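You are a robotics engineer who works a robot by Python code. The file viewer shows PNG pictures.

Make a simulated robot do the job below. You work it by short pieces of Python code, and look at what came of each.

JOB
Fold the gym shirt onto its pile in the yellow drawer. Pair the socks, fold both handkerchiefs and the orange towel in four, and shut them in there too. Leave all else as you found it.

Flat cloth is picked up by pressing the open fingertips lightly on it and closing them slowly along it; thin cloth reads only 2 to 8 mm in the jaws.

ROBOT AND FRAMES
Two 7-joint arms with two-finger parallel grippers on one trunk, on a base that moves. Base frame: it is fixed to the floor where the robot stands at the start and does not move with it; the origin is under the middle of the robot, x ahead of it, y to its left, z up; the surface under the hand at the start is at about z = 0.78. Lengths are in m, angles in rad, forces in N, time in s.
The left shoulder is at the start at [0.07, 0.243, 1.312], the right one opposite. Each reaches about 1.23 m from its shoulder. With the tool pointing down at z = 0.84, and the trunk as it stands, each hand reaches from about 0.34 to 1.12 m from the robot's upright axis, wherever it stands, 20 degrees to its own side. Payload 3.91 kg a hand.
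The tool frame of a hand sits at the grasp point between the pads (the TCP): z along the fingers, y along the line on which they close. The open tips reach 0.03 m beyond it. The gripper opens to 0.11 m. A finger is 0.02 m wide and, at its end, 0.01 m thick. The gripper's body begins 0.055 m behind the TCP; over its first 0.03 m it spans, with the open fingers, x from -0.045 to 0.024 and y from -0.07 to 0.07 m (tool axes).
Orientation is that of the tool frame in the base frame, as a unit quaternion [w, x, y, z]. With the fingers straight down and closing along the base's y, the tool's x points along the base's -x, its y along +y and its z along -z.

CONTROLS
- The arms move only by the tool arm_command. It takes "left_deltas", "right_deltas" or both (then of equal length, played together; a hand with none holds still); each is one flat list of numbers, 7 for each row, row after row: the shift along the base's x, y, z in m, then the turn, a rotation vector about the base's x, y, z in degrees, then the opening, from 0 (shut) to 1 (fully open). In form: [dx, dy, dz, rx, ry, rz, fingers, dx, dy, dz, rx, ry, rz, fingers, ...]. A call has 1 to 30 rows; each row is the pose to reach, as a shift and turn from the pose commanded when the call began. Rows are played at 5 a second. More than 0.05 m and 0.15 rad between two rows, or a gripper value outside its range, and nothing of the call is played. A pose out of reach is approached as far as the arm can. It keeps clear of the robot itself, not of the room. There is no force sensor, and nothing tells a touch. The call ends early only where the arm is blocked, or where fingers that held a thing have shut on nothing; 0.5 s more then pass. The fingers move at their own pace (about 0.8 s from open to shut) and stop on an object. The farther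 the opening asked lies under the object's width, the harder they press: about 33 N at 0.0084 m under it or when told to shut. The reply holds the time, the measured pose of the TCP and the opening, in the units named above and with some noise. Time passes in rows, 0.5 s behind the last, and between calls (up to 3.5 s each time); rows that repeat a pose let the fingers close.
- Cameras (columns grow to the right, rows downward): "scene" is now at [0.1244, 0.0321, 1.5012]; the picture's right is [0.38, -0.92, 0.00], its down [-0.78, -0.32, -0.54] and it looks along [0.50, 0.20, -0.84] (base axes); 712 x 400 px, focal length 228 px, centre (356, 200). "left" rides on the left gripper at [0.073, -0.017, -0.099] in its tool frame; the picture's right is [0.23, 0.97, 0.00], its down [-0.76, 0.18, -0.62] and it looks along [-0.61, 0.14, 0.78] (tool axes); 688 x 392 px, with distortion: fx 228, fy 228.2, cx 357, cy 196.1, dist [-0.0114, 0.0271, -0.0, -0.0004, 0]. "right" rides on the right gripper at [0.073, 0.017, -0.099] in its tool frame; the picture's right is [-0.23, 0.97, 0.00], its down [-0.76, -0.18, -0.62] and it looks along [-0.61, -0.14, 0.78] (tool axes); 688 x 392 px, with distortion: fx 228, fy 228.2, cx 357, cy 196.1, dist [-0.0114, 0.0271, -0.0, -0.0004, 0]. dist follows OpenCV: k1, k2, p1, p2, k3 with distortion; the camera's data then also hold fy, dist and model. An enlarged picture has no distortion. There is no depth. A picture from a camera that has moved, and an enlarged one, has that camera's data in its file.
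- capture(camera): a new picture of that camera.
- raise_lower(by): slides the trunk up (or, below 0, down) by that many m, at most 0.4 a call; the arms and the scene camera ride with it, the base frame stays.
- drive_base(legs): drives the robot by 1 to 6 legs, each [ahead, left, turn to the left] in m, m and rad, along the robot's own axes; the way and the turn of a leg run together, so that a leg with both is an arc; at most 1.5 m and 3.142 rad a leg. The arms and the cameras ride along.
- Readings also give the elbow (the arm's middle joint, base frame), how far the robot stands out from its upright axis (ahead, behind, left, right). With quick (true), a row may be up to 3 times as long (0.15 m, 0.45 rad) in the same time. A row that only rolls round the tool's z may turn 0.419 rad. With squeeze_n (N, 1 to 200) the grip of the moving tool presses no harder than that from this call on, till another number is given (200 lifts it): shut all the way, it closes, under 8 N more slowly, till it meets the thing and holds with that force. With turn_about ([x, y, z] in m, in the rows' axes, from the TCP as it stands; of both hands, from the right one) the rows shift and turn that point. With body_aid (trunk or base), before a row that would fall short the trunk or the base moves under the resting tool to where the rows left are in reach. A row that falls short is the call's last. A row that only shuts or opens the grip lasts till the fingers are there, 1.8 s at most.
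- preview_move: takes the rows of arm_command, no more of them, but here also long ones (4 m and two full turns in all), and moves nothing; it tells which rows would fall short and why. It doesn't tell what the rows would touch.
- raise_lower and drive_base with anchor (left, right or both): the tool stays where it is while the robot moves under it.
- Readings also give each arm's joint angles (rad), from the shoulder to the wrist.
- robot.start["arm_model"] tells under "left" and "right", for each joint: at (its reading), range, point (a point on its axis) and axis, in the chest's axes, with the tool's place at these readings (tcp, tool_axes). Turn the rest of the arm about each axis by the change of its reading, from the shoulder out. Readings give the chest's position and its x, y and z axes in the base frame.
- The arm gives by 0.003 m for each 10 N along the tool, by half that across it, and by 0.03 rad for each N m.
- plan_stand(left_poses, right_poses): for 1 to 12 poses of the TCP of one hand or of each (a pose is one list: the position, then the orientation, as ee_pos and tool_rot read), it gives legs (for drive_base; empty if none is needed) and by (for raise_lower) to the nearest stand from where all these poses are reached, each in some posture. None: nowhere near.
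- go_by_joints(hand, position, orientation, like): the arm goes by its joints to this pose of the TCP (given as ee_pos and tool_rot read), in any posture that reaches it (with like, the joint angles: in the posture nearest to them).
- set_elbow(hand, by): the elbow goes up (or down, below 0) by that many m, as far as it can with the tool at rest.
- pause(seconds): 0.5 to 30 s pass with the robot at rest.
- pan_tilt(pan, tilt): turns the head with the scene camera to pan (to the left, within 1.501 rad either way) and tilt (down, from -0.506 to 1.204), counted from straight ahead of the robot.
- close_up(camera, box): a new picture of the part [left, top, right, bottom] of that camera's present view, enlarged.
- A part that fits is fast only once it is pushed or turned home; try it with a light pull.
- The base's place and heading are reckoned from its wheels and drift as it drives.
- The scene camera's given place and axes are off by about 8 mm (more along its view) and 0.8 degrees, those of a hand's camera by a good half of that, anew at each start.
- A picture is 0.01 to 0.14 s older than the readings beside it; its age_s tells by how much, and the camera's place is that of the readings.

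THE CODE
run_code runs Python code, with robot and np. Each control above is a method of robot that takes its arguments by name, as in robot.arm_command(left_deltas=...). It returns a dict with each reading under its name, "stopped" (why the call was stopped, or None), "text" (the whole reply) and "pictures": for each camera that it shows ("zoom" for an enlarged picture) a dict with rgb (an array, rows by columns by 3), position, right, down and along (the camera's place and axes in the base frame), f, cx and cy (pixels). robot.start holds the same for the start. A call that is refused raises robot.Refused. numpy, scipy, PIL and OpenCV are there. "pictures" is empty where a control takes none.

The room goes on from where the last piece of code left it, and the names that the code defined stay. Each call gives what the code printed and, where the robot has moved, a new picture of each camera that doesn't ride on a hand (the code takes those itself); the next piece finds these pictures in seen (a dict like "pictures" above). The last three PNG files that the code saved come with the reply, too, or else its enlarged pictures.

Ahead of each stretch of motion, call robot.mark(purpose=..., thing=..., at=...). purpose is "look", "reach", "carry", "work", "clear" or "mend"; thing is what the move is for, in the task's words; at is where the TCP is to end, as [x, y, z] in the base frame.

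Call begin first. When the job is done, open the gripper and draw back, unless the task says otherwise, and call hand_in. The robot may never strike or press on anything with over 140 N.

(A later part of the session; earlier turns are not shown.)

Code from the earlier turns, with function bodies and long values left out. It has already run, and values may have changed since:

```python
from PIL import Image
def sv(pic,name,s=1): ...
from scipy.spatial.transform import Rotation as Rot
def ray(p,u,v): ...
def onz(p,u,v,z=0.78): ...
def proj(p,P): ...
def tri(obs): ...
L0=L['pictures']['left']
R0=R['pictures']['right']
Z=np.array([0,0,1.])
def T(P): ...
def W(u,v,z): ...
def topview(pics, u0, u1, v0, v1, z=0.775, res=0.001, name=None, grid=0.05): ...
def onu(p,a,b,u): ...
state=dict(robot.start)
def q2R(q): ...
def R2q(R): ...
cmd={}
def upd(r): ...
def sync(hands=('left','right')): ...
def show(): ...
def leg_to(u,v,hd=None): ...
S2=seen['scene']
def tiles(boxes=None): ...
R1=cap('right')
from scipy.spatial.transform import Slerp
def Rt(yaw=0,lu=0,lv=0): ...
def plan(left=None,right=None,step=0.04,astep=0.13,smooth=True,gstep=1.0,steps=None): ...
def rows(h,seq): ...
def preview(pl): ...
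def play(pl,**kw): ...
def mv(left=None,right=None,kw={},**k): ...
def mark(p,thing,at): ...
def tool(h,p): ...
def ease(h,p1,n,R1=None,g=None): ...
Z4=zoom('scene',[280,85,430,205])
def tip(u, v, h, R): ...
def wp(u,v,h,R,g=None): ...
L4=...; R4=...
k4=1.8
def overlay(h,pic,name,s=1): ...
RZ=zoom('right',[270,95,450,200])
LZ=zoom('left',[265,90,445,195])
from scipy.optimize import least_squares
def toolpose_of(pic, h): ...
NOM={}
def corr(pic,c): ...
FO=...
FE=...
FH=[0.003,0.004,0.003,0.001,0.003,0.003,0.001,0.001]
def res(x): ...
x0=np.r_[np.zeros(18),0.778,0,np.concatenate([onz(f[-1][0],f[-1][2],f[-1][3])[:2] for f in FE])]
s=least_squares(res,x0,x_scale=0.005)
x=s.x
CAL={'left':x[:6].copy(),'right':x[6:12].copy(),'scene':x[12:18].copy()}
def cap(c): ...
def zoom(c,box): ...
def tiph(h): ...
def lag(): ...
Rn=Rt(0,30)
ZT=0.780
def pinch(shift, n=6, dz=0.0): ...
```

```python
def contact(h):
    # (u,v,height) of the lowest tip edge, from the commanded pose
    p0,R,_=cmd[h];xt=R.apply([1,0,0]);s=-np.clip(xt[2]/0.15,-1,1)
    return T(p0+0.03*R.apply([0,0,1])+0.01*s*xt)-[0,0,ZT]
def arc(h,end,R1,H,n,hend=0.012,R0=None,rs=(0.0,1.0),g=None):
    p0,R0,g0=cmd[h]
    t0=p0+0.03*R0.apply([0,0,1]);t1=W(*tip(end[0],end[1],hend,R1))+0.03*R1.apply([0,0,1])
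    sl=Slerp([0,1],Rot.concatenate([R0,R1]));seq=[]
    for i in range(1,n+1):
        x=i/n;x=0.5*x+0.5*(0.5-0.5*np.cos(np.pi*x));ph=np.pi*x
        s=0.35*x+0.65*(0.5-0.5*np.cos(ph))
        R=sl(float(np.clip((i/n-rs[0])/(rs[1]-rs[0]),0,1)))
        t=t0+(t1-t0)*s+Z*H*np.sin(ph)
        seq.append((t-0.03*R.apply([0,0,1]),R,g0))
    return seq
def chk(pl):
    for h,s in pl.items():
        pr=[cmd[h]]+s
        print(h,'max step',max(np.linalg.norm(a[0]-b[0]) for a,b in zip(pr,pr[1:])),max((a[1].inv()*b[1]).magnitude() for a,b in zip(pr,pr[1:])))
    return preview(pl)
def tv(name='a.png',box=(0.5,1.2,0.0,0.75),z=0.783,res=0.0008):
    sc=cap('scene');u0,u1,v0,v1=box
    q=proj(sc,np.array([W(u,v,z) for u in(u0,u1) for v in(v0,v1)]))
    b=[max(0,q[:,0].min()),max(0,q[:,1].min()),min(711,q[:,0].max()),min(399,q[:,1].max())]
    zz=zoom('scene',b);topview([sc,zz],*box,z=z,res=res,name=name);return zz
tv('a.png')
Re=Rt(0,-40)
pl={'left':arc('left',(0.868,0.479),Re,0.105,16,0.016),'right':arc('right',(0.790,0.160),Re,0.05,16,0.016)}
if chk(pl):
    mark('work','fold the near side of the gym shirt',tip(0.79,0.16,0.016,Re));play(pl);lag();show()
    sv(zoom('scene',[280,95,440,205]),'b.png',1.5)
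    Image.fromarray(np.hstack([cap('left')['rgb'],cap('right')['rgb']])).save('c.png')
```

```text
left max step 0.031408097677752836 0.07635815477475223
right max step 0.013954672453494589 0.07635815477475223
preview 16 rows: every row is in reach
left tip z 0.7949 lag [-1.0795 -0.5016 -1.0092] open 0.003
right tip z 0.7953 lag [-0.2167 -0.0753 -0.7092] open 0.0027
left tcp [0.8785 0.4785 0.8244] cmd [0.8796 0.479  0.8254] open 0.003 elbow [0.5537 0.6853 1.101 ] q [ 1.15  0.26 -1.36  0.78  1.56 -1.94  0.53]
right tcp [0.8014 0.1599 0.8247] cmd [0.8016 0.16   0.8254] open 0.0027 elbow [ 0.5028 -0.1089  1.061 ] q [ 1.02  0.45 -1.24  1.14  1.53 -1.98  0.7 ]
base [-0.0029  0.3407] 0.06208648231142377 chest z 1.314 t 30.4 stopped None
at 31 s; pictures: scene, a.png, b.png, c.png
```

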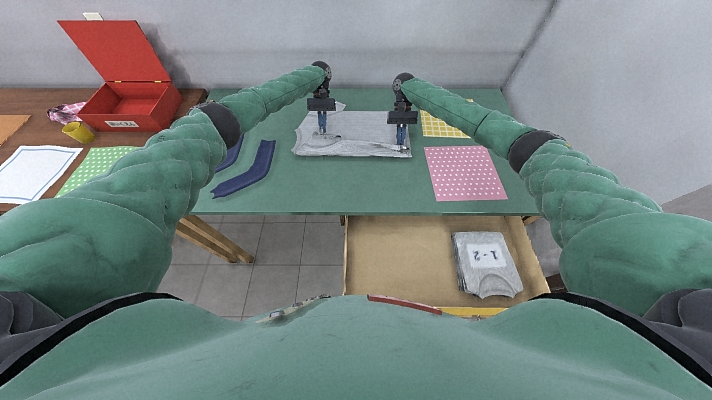

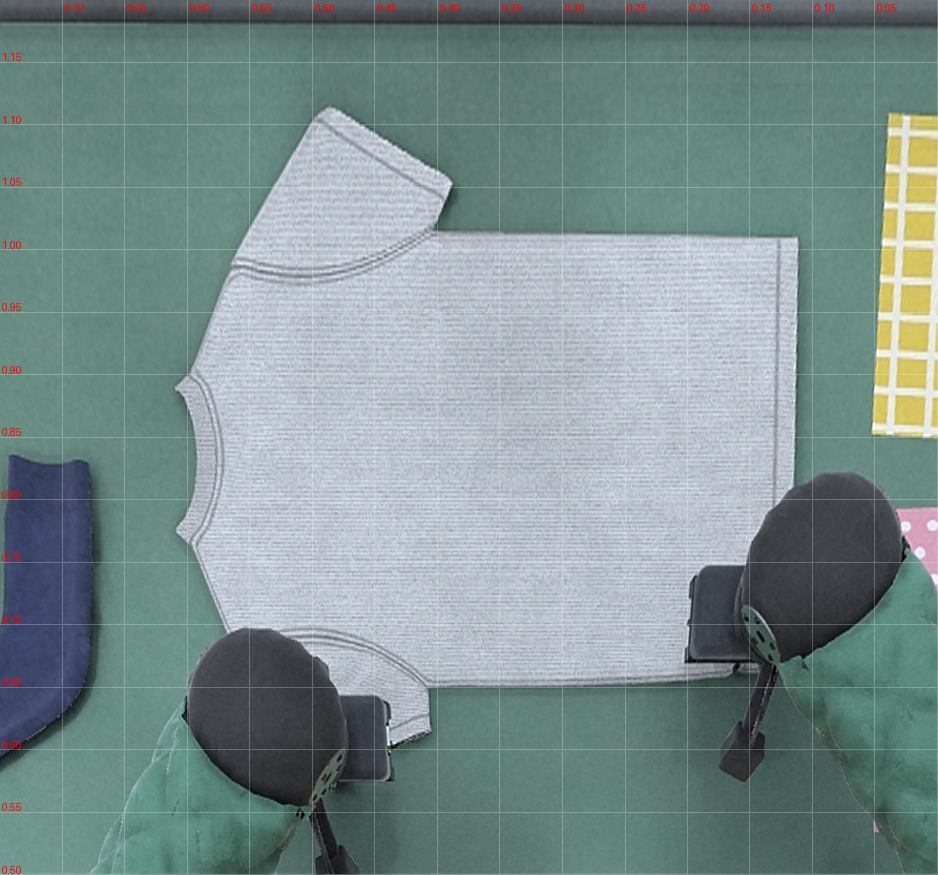

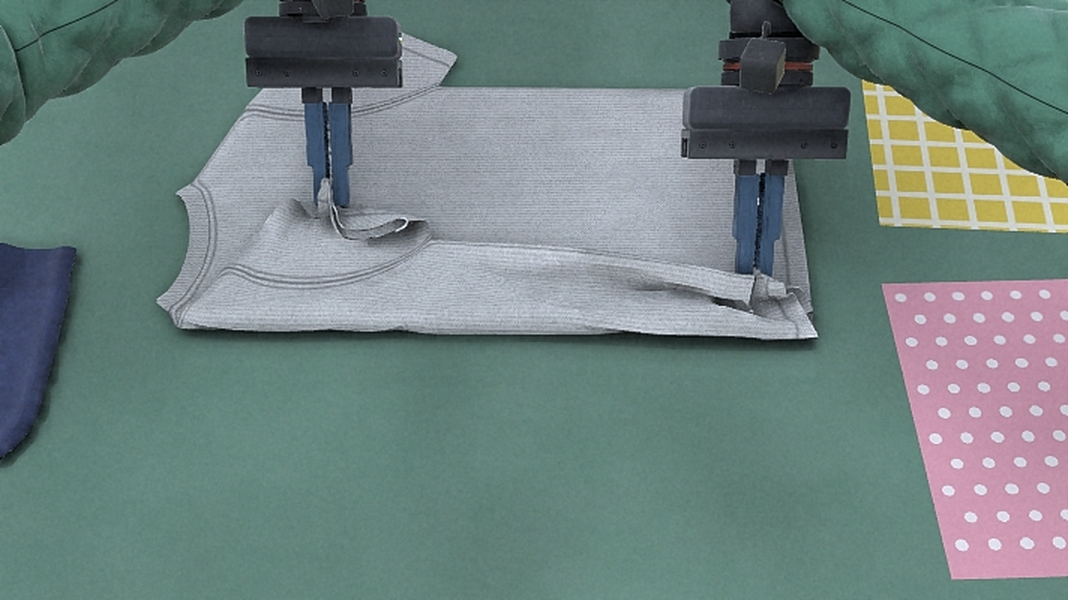

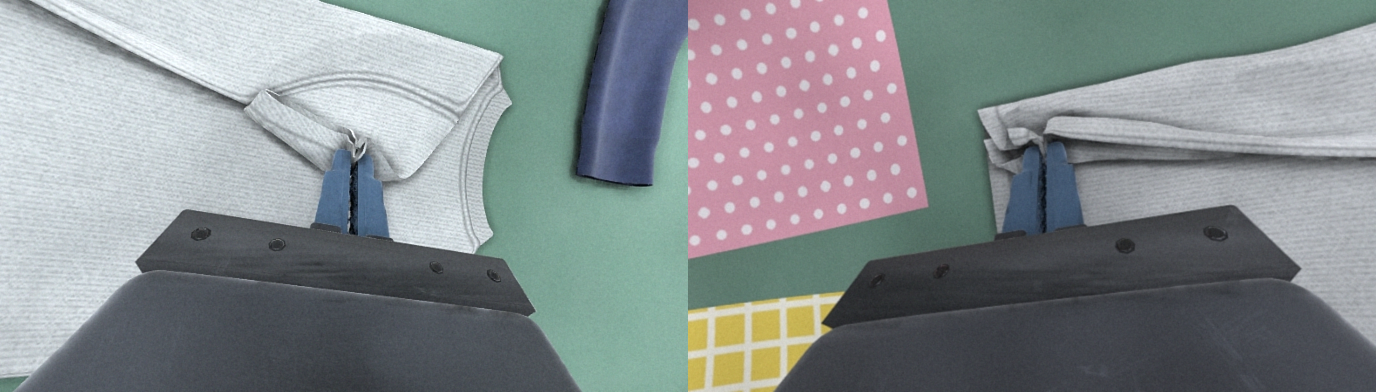

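```python
mark('clear','gym shirt, near side',tip(0.85,0.15,0.06,Rt(0,-20)))
mv(left=[wp(0.872,0.479,0.016,Re,0.04),wp(0.90,0.479,0.035,Rt(0,-32),0.04),wp(0.94,0.479,0.07,Rt(0,-10),0.04)],
   right=[wp(0.794,0.150,0.016,Re,0.04),wp(0.83,0.147,0.035,Rt(0,-32),0.04),wp(0.90,0.145,0.07,Rt(0,-10),0.04)],step=0.025,gstep=0.12)
tv('a.png');sv(zoom('scene',[280,95,440,205]),'b.png',1.5)
Image.fromarray(np.hstack([cap('left')['rgb'],cap('right')['rgb']])).save('c.png')
```

```text
preview 8 rows: every row is in reach
at 33 s; pictures: scene, a.png, b.png, c.png
```

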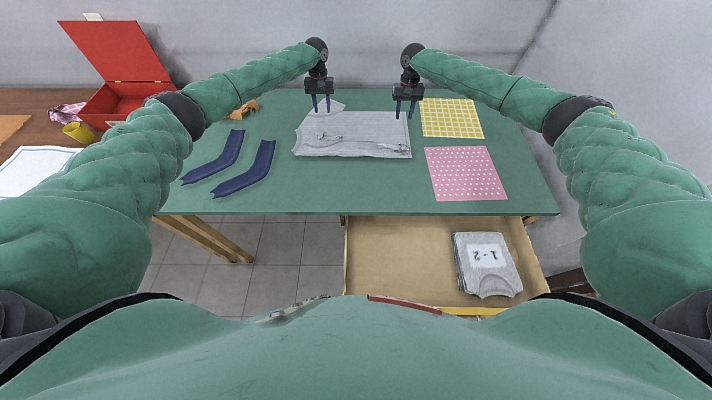

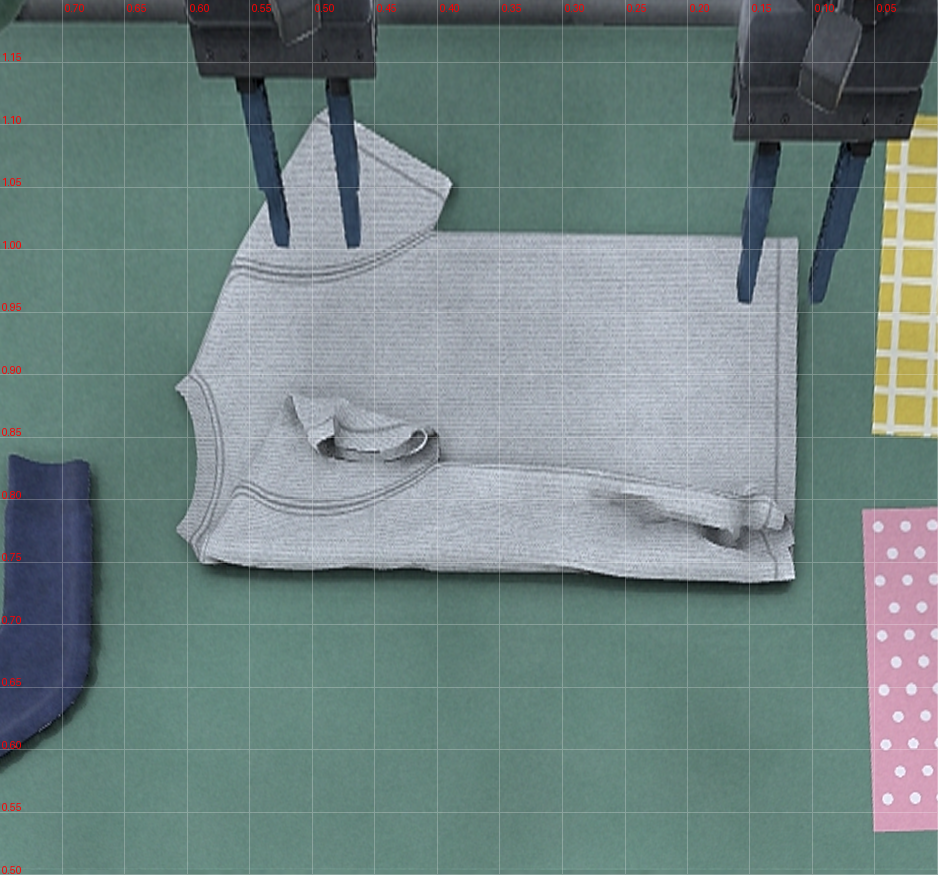

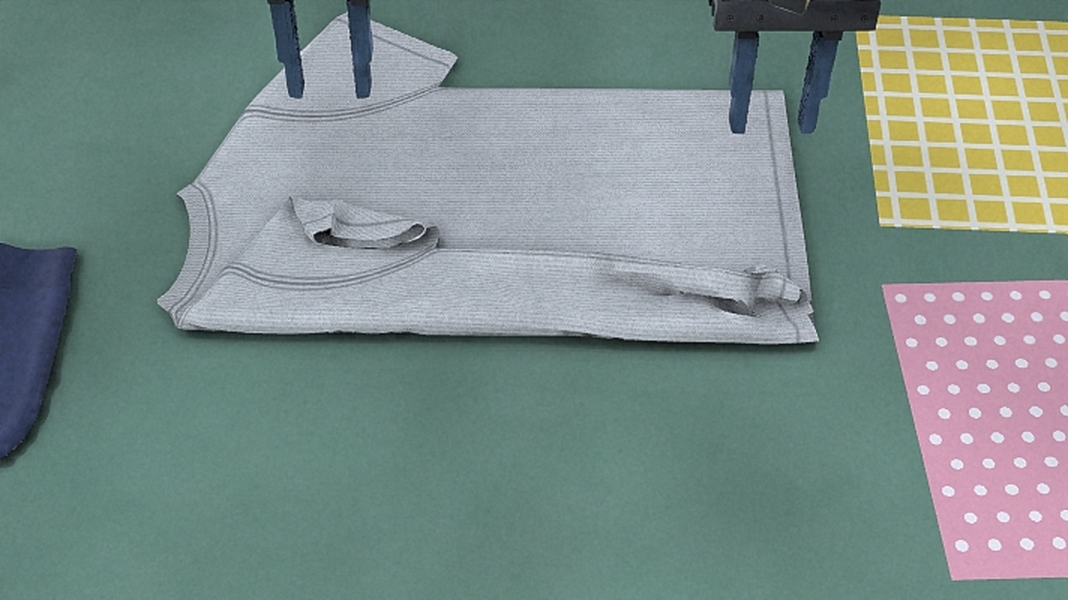

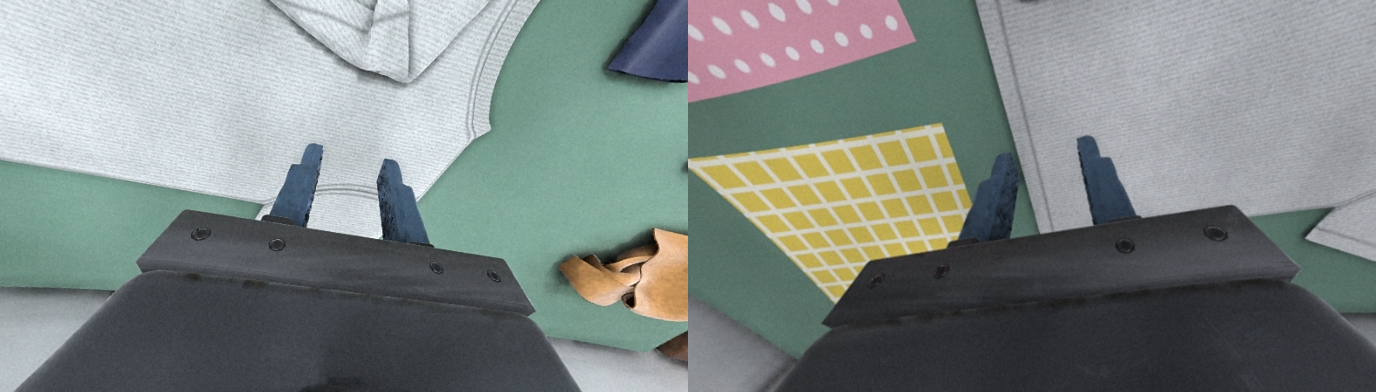

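```python
RL=Rt(-90);RR=Rt(90)
preview(plan(left=[wp(1.095,0.485,0.03,RL),wp(1.095,0.485,0.0,RL)],right=[wp(0.99,0.126,0.03,RR),wp(0.99,0.126,0.0,RR)]))
def pose(u,v,h,R): return list(map(float,W(*tip(u,v,h,R))))+list(map(float,R2q(R)))
print(robot.plan_stand(left_poses=[pose(1.095,0.485,0,RL),pose(0.78,0.485,0.02,Rt(-90,40))],right_poses=[pose(0.99,0.126,0,RR),pose(0.88,0.126,0.02,Rt(90,40))])['text'])
show()
sv(zoom('scene',[370,125,430,170]),'a.png',1.3)
```

```text
preview 13 rows: left hand would fall short: row 7, 8, 9, 10, 11, 12, 13 (row 7: the arm is stretched; short by 0.004 m and 0.017 rad; the last pose is in reach with the trunk moved by -0.15 m; with body_aid the robot looks for a place from which the rows are in reach)
legs: [[0.225, 0.0, 0.0]]
by: -0.1
left tcp [0.9344 0.4794 0.8799] cmd [0.9354 0.479  0.8813] open 0.0401 elbow [0.546 0.756 1.134] q [ 1.2   0.4  -1.35  1.08  1.34 -1.6   0.66]
right tcp [0.8938 0.1447 0.8804] cmd [0.8954 0.145  0.8813] open 0.0405 elbow [ 0.5204 -0.149   1.141 ] q [ 1.2   0.54 -1.39  1.25  1.38 -1.58  0.7 ]
base [-0.0029  0.3407] 0.11938226182450297 chest z 1.3146 t 33.3 stopped None
at 33 s; pictures: scene, a.png
```

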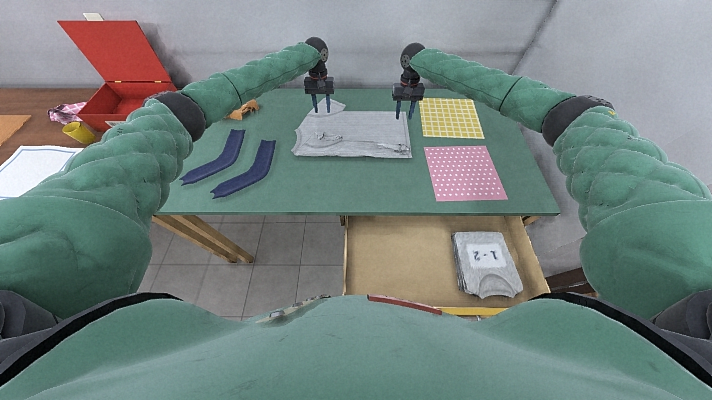

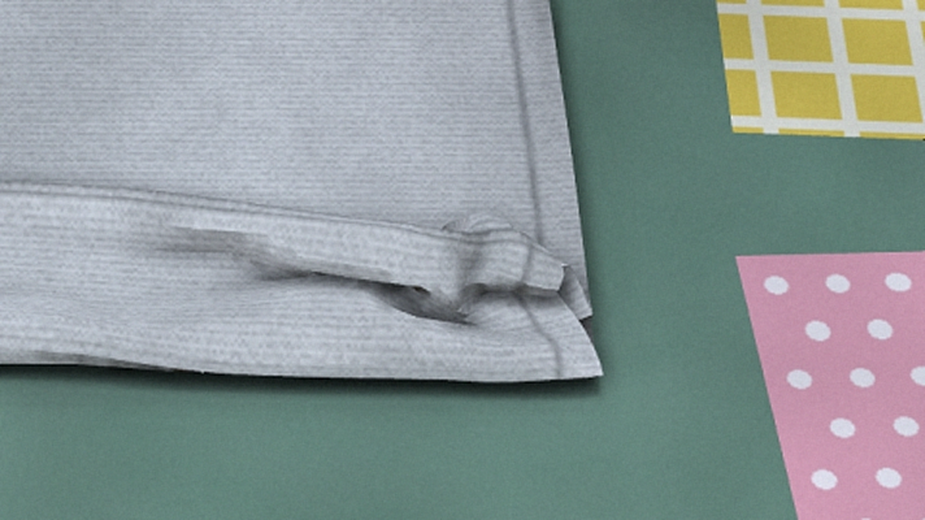

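```python
mark('reach','gym shirt, far sleeve and hem corner',tip(0.99,0.126,0.03,RR))
def drive(u,v,hd=None):
    r=robot.drive_base(legs=[leg_to(u,v,hd)]);upd(r);sync()
    if r['stopped']: print('DRIVE STOPPED',r['text'])
drive(0.08,0.34)
mv(left=[wp(1.092,0.485,0.025,RL,0.034)],right=[wp(0.99,0.127,0.025,RR,0.03)],astep=0.145);show()
def hv(h,name,r=0.09,z=0.783,res=0.0003,grid=0.02,c=None):
    pic=cap(h);c=T(tool(h,(0,0,0.03))) if c is None else c
    q=proj(pic,W(c[0],c[1],z))[0];zz=zoom(h,[max(0,q[0]-130),max(0,q[1]-74),min(687,q[0]+130),min(391,q[1]+74)])
    topview([pic,zz],c[0]-r,c[0]+r,c[1]-r,c[1]+r,z=z,res=res,name=name,grid=grid);return pic
def hv2(name='b.png',**k):
    a=hv('left','_l.png',**k);b=hv('right','_r.png',**k)
    A,B=[np.array(Image.open(f)) for f in('_l.png','_r.png')];n=min(len(A),len(B))
    import os;os.remove('_l.png');os.remove('_r.png')
    Image.fromarray(np.hstack([A[:n],B[:n]])).save(name);return a,b
hv2('b.png');tv('a.png')
```

```text
preview 11 rows: every row is in reach
left tcp [1.0931 0.4839 0.8341] cmd [1.092 0.485 0.835] open 0.0341 elbow [0.6487 0.7012 1.14  ] q [ 1.23  0.3  -1.44  0.83  1.31 -1.37 -1.03]
right tcp [0.9913 0.1258 0.8341] cmd [0.99  0.127 0.835] open 0.0315 elbow [ 0.5939 -0.1653  1.143 ] q [ 1.2   0.57 -1.5   1.27  1.31 -1.36 -0.85]
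base [0.0821 0.3365] 0.06208648231142377 chest z 1.3148 t 38.4 stopped None
at 38 s; pictures: scene, b.png, a.png
```

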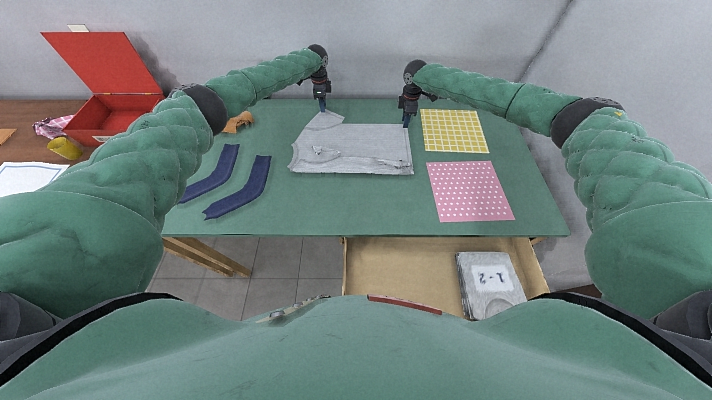

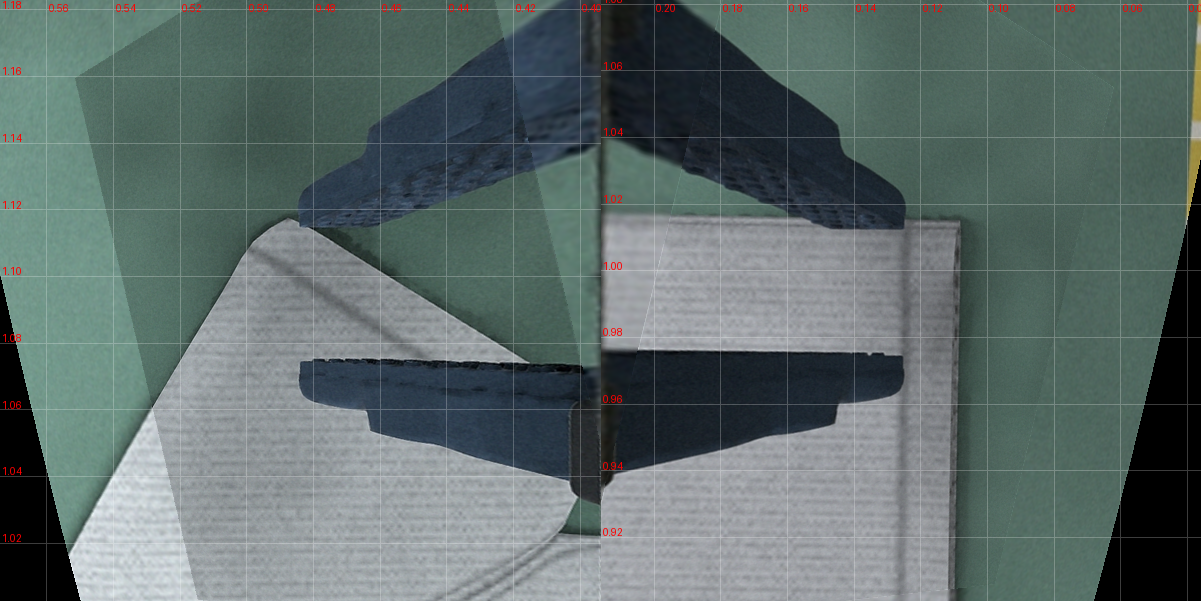

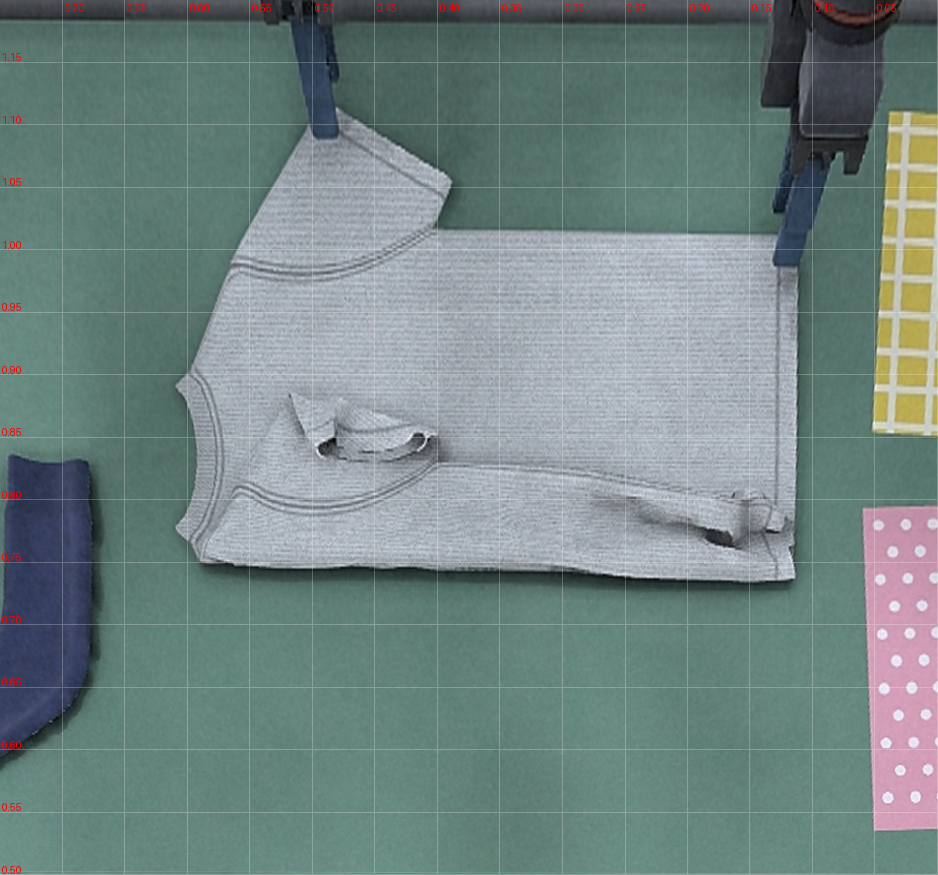

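```python
mark('reach','gym shirt, far sleeve and hem corner',tip(0.9955,0.123,0.0,RR))
mv(left=[wp(1.094,0.490,0.008,RL),wp(1.094,0.490,0.0007,RL)],right=[wp(0.9955,0.123,0.008,RR),wp(0.9955,0.123,0.0007,RR)],steps=[0.015,0.005]);lag()
mark('work','pinch the gym shirt',tip(0.981,0.123,0,RR))
pinch({'left':(-0.015,0),'right':(-0.014,0)},n=5);lag()
def hz(name='b.png',s=1.0):
    Image.fromarray(np.hstack([zoom('left',[235,75,475,215])['rgb'],zoom('right',[240,80,480,220])['rgb']])).save(name)
hz('b.png')
```

```text
preview 3 rows: every row is in reach
left tip z 0.7828 lag [ 1.0289 -1.9084  2.2   ] open 0.0341
right tip z 0.7823 lag [ 1.0926 -1.1459  1.6   ] open 0.0286
left tip z 0.7829 lag [ 1.9791 -1.4354  2.2   ] open 0.0057
right tip z 0.7825 lag [ 2.3821 -1.3557  1.8   ] open 0.0037
at 41 s; pictures: scene, b.png
```

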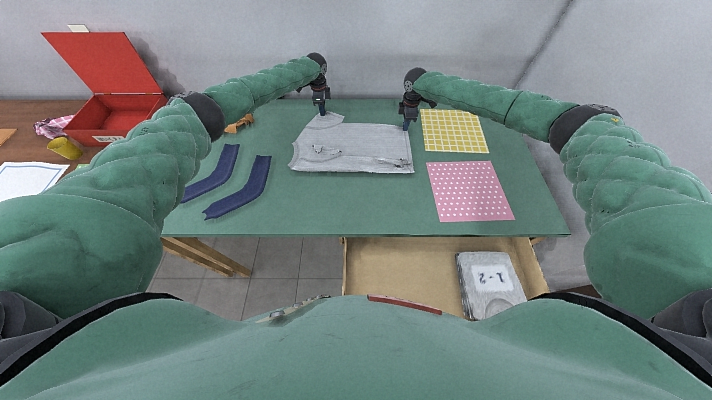

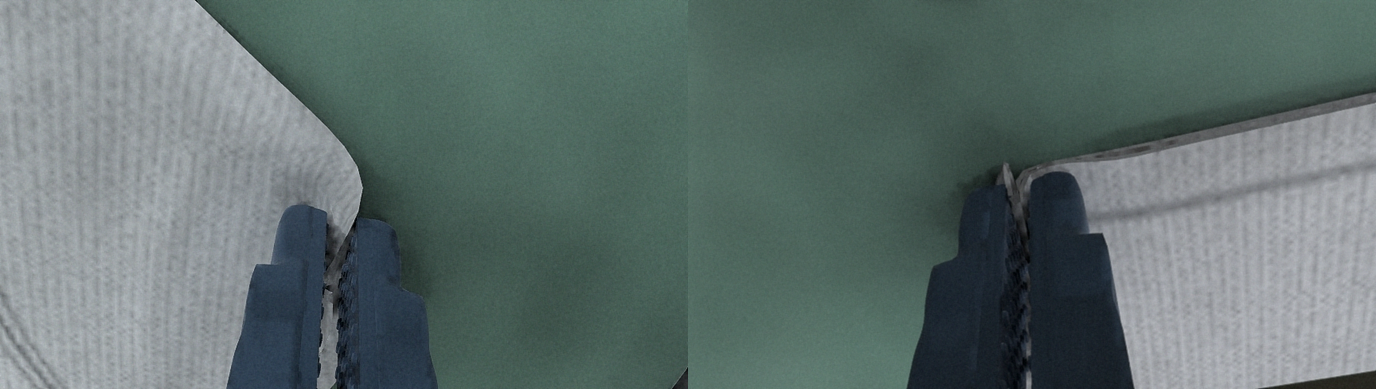

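```python
tv('a.png')
ReL=Rt(-90,42);ReR=Rt(90,42)
pl={'left':arc('left',(0.797,0.490),ReL,0.09,14,0.028),'right':arc('right',(0.890,0.123),ReR,0.032,14,0.018)}
if chk(pl):
    mark('work','fold the far side of the gym shirt',tip(0.89,0.123,0.018,ReR));play(pl);lag();show()
    tv('b.png');Image.fromarray(np.hstack([cap('left')['rgb'],cap('right')['rgb']])).save('c.png')
```

```text
left max step 0.0370195990849697 0.05235987755983005
right max step 0.013153108373531565 0.05235987755983007
preview 14 rows: every row is in reach
left tip z 0.8047 lag [ 0.9321 -1.2047 -0.0943] open 0.0033
right tip z 0.7946 lag [ 1.0719 -0.7357 -0.0943] open 0.0036
left tcp [0.7779 0.4888 0.8302] cmd [0.7769 0.49   0.8303] open 0.0033 elbow [0.4842 0.9468 1.095 ] q [ 1.    0.81 -1.6   2.04  0.25 -1.23 -0.06]
right tcp [0.871  0.1223 0.8202] cmd [0.8699 0.123  0.8203] open 0.0036 elbow [ 0.482  -0.2817  1.108 ] q [ 1.02  0.83 -1.55  1.85  0.35 -1.04 -0.2 ]
base [0.082  0.3365] 0.06208648231142377 chest z 1.3151 t 44.9 stopped None
at 48 s; pictures: scene, a.png, b.png, c.png
```

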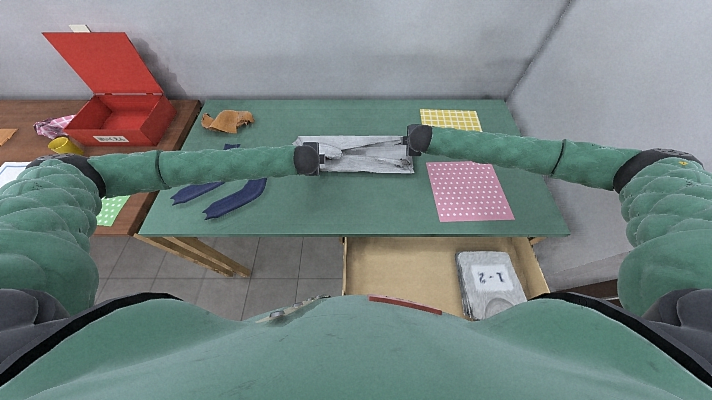

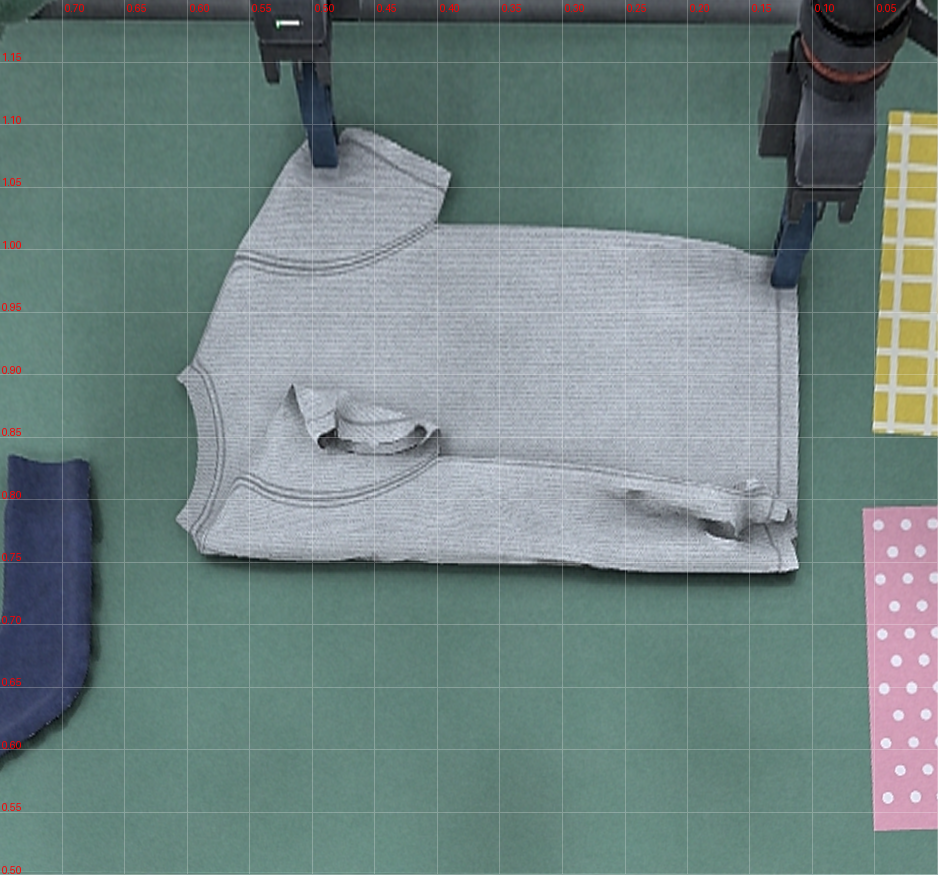

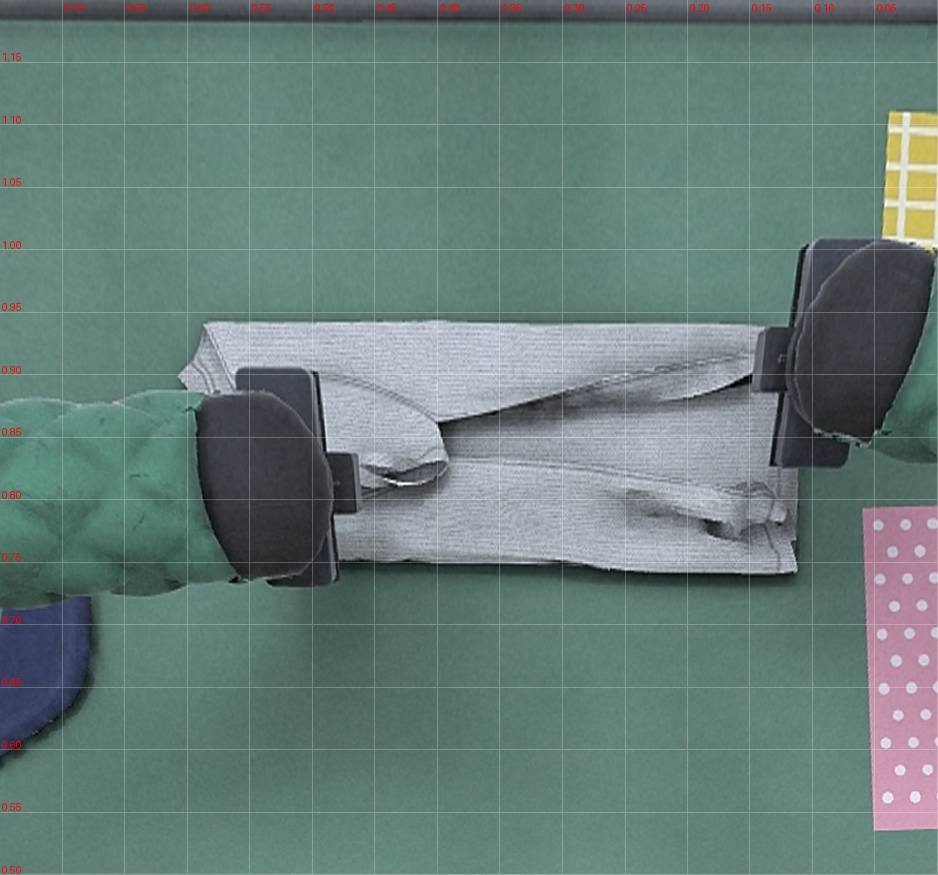

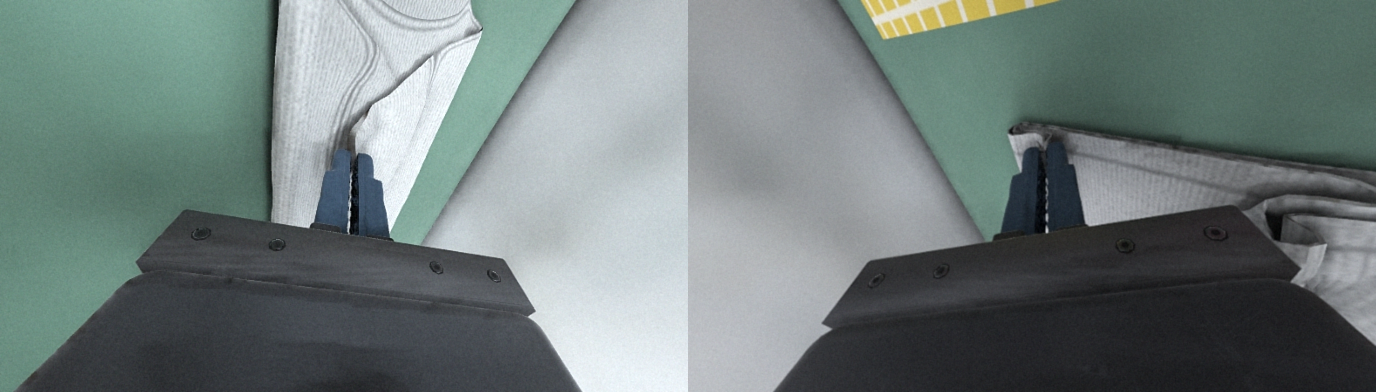

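```python
mark('clear','gym shirt, far side',tip(0.82,0.123,0.07,Rt(90,5)))
mv(left=[wp(0.797,0.490,0.026,Rt(-90,25),0.022),wp(0.785,0.490,0.019,Rt(-90,5),0.022),wp(0.748,0.490,0.016,Rt(-90,0),0.022),wp(0.73,0.52,0.07,Rt(-90,0),0.03)],
   right=[wp(0.890,0.123,0.016,Rt(90,25),0.022),wp(0.878,0.123,0.009,Rt(90,5),0.022),wp(0.838,0.123,0.007,Rt(90,0),0.022),wp(0.83,0.135,0.07,Rt(90,0),0.03)],steps=[0.02,0.02,0.015,0.03],gstep=0.1)
show();tv('a.png');Image.fromarray(np.hstack([cap('left')['rgb'],cap('right')['rgb']])).save('c.png');sv(zoom('scene',[280,115,430,190]),'b.png',1.6)
```

```text
preview 10 rows: every row is in reach
left tcp [0.7309 0.5187 0.8799] cmd [0.73 0.52 0.88] open 0.0304 elbow [0.5027 0.9596 1.153 ] q [ 1.14  0.84 -1.53  2.    1.2  -1.44 -0.4 ]
right tcp [0.8313 0.1343 0.8799] cmd [0.83  0.135 0.88 ] open 0.0297 elbow [ 0.5332 -0.2612  1.169 ] q [ 1.21  0.78 -1.55  1.77  1.27 -1.39 -0.56]
base [0.0821 0.3365] 0.06208648231142377 chest z 1.3145 t 51.4 stopped None
at 51 s; pictures: scene, a.png, c.png, b.png
```

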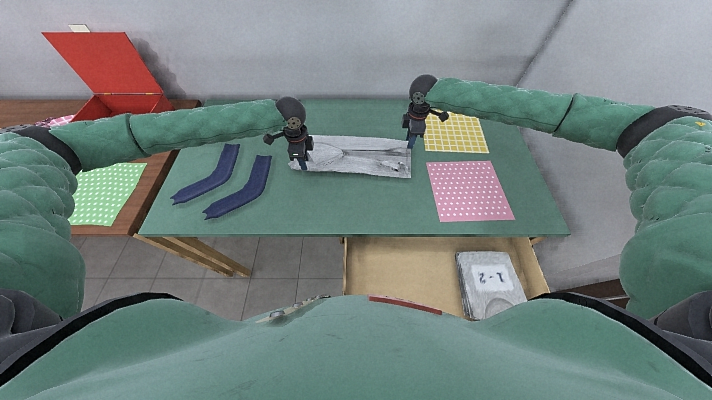

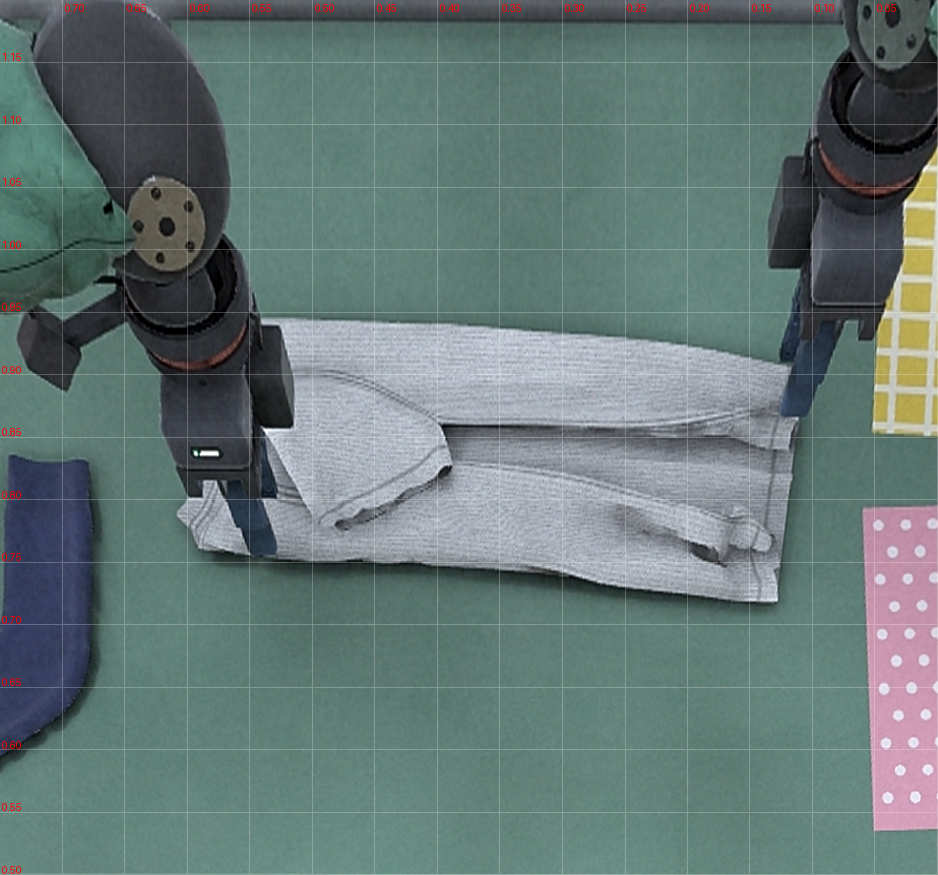

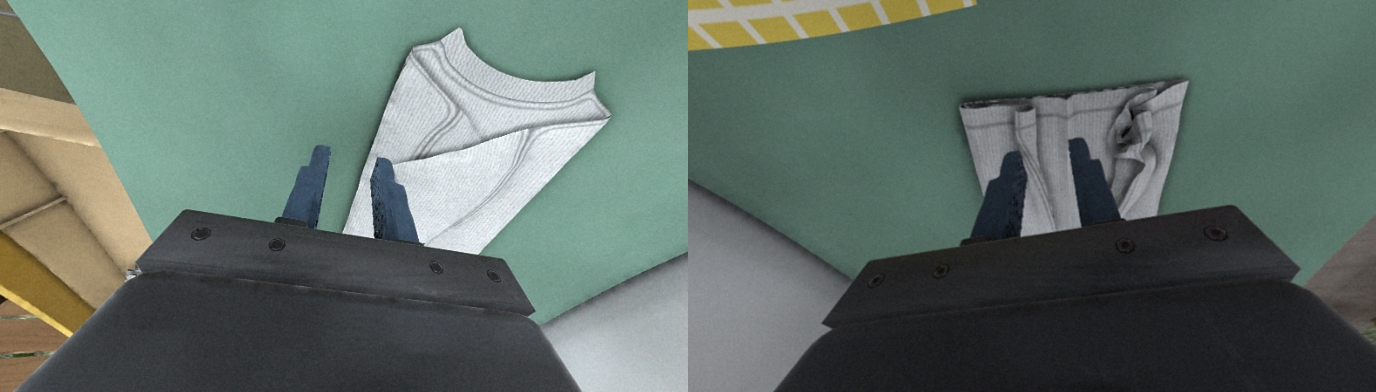

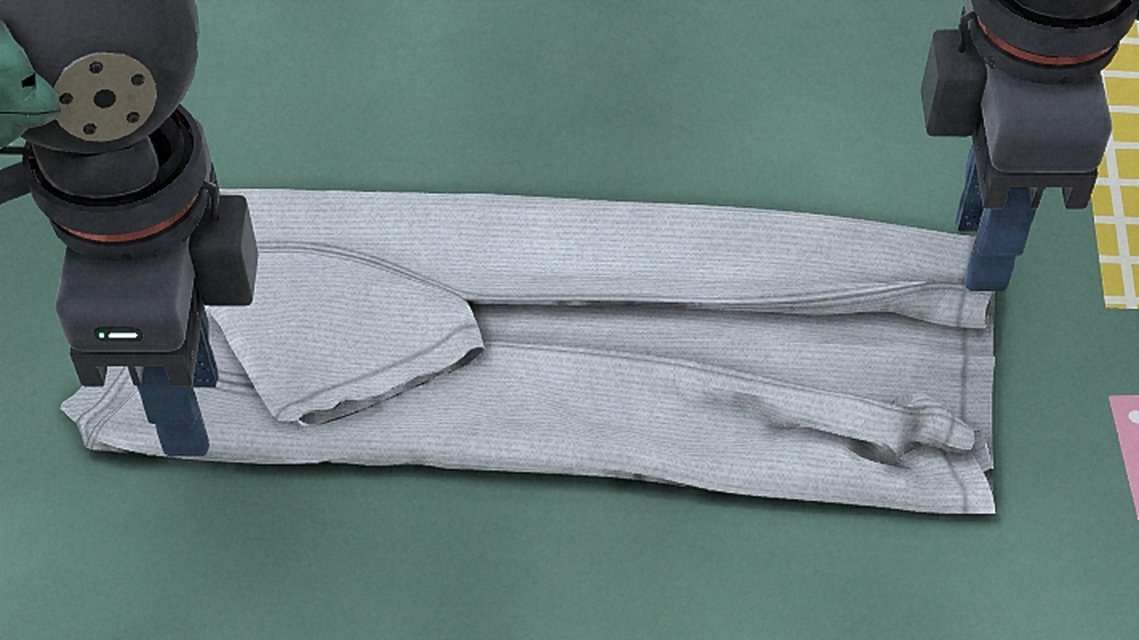

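```python
RN=Rt(-5);RF=Rt(175)
pl=plan(left=[wp(0.725,0.35,0.08,Rt(-45),0.035),wp(0.737,0.145,0.03,RN,0.04)],right=[wp(0.87,0.13,0.07,Rt(135),0.035),wp(0.888,0.131,0.03,RF,0.04)],step=0.045,astep=0.145)
if preview(pl):
    mark('reach','gym shirt, hem corners',tip(0.888,0.131,0.03,RF));play(pl);show();hv2('b.png',z=0.786)
    for e in(25,35,42):
        preview(plan(left=[wp(0.75,0.35,0.16,Rt(0,0,-e/2)),wp(0.77,0.58,0.025,Rt(0,0,-e))],right=[wp(0.90,0.35,0.16,Rt(180,0,-e/2)),wp(0.92,0.58,0.025,Rt(180,0,-e))]))
```

```text
preview 11 rows: every row is in reach
left tcp [0.737  0.1439 0.8401] cmd [0.737 0.145 0.84 ] open 0.0394 elbow [0.6067 0.631  1.025 ] q [ 1.    0.16 -1.42  1.6   1.   -1.62  1.29]
right tcp [0.8888 0.1303 0.8399] cmd [0.888 0.131 0.84 ] open 0.0387 elbow [ 0.5643 -0.2266  1.176 ] q [ 1.26  0.7  -1.65  1.58  1.32 -1.3  -2.13]
base [0.082  0.3365] 0.06208648231142377 chest z 1.3144 t 54.2 stopped None
preview 15 rows: every row is in reach
preview 15 rows: right hand would fall short: row 15 (row 15: the arm would meet the robot's body; short by 0.014 m and 0.017 rad; the last pose is in reach with the trunk moved by -0.05 m; with body_aid the robot looks for a place from which the rows are in reach)
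preview 15 rows: right hand would fall short: row 15 (row 15: the arm would meet the robot's body; short by 0.037 m and 0.035 rad; the last pose is in reach with the trunk moved by -0.15 m; with body_aid the robot looks for a place from which the rows are in reach)
at 54 s; pictures: scene, b.png
```

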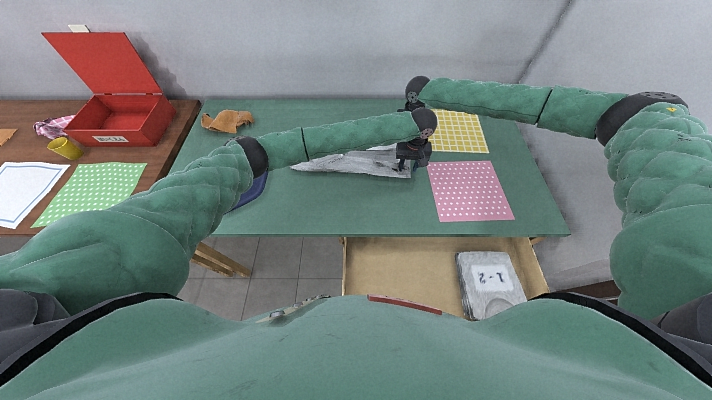

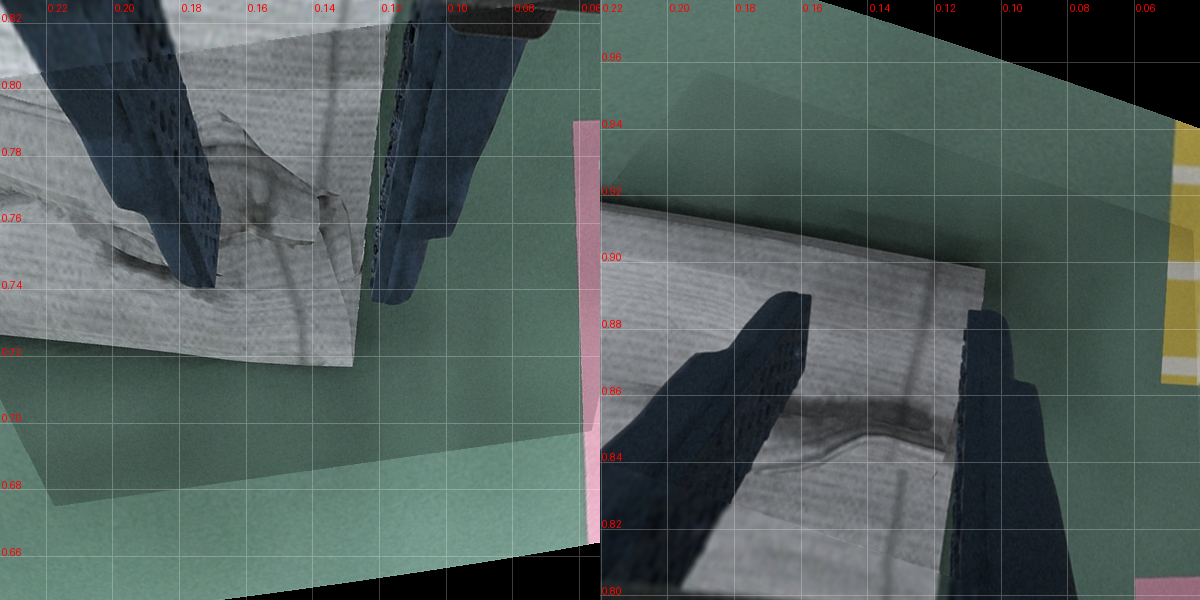

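```python
mark('reach','gym shirt, hem corners',tip(0.881,0.130,0.002,RF))
mv(left=[wp(0.734,0.150,0.011,RN),wp(0.734,0.150,0.002,RN)],right=[wp(0.881,0.130,0.011,RF),wp(0.881,0.130,0.002,RF)],steps=[0.015,0.005]);lag()
mark('work','pinch the hem of the gym shirt',tip(0.882,0.145,0.002,RF))
pinch({'left':(0.001,0.015),'right':(0.001,0.015)},n=6);lag();hz('b.png')
```

```text
preview 4 rows: every row is in reach
left tip z 0.7839 lag [ 0.8338 -2.2327  2.    ] open 0.0393
right tip z 0.7850 lag [ 1.5794 -1.2758  3.    ] open 0.0387
left tip z 0.7840 lag [ 0.2412 -2.8284  2.    ] open 0.0036
right tip z 0.7846 lag [ 1.8796 -1.8189  2.6   ] open 0.0031
at 57 s; pictures: scene, b.png
```

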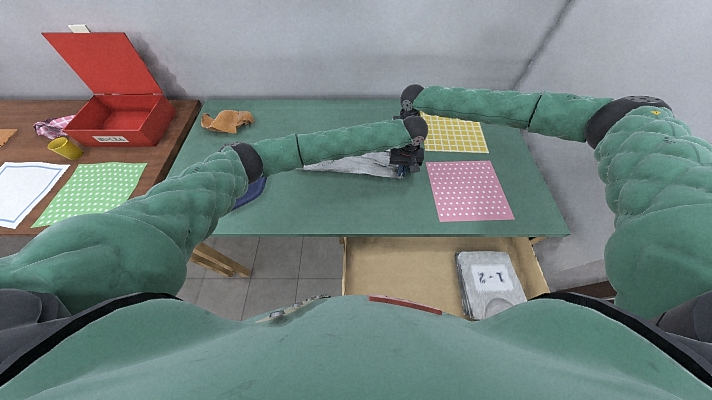

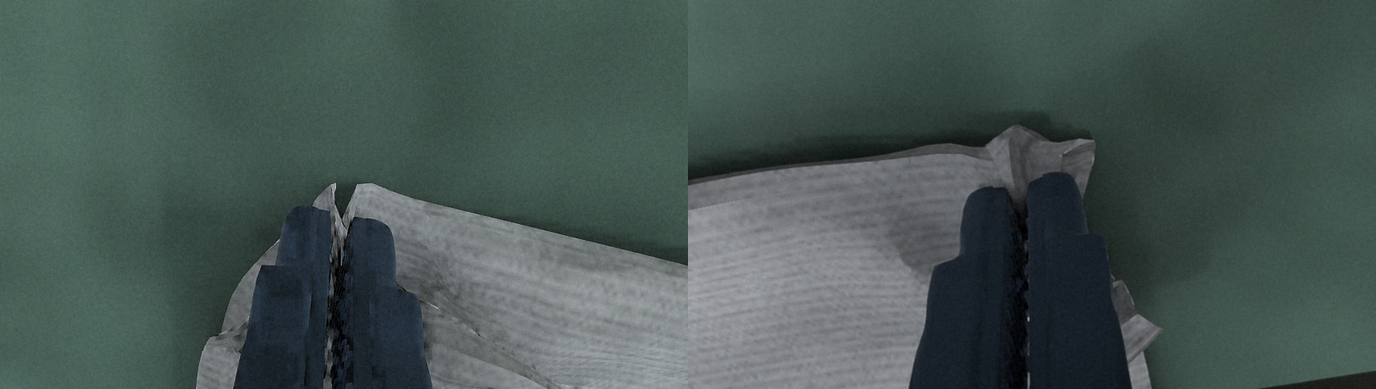

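```python
ReN=Rt(0,0,-25);ReF=Rt(180,0,-25)
pl={'left':arc('left',(0.773,0.555),ReN,0.15,20,0.030),'right':arc('right',(0.922,0.555),ReF,0.15,20,0.030)}
if chk(pl):
    mark('work','fold the gym shirt in half',tip(0.922,0.555,0.03,ReF));play(pl);lag();show()
    tv('b.png');Image.fromarray(np.hstack([cap('left')['rgb'],cap('right')['rgb']])).save('c.png')
```

```text
left max step 0.035312807547794034 0.022241858056129604
right max step 0.037051260696570394 0.022241858056129615
preview 20 rows: every row is in reach
left tip z 0.8071 lag [ 1.4068 -1.1366 -0.8892] open 0.0035
right tip z 0.8072 lag [ 2.0436 -0.5363 -0.8892] open 0.0029
left tcp [0.7744 0.5665 0.8363] cmd [0.773  0.5677 0.8372] open 0.0035 elbow [0.4071 0.9853 1.062 ] q [ 0.75  0.91 -1.08  1.84  1.38 -1.19  0.75]
right tcp [0.924  0.5671 0.8363] cmd [0.922  0.5677 0.8372] open 0.0029 elbow [0.6464 0.2517 1.163 ] q [ 1.29 -0.23 -1.79  0.77  1.27 -1.65 -2.07]
base [0.082  0.3365] 0.06208648231142377 chest z 1.3145 t 62.1 stopped None
at 64 s; pictures: scene, b.png, c.png
```

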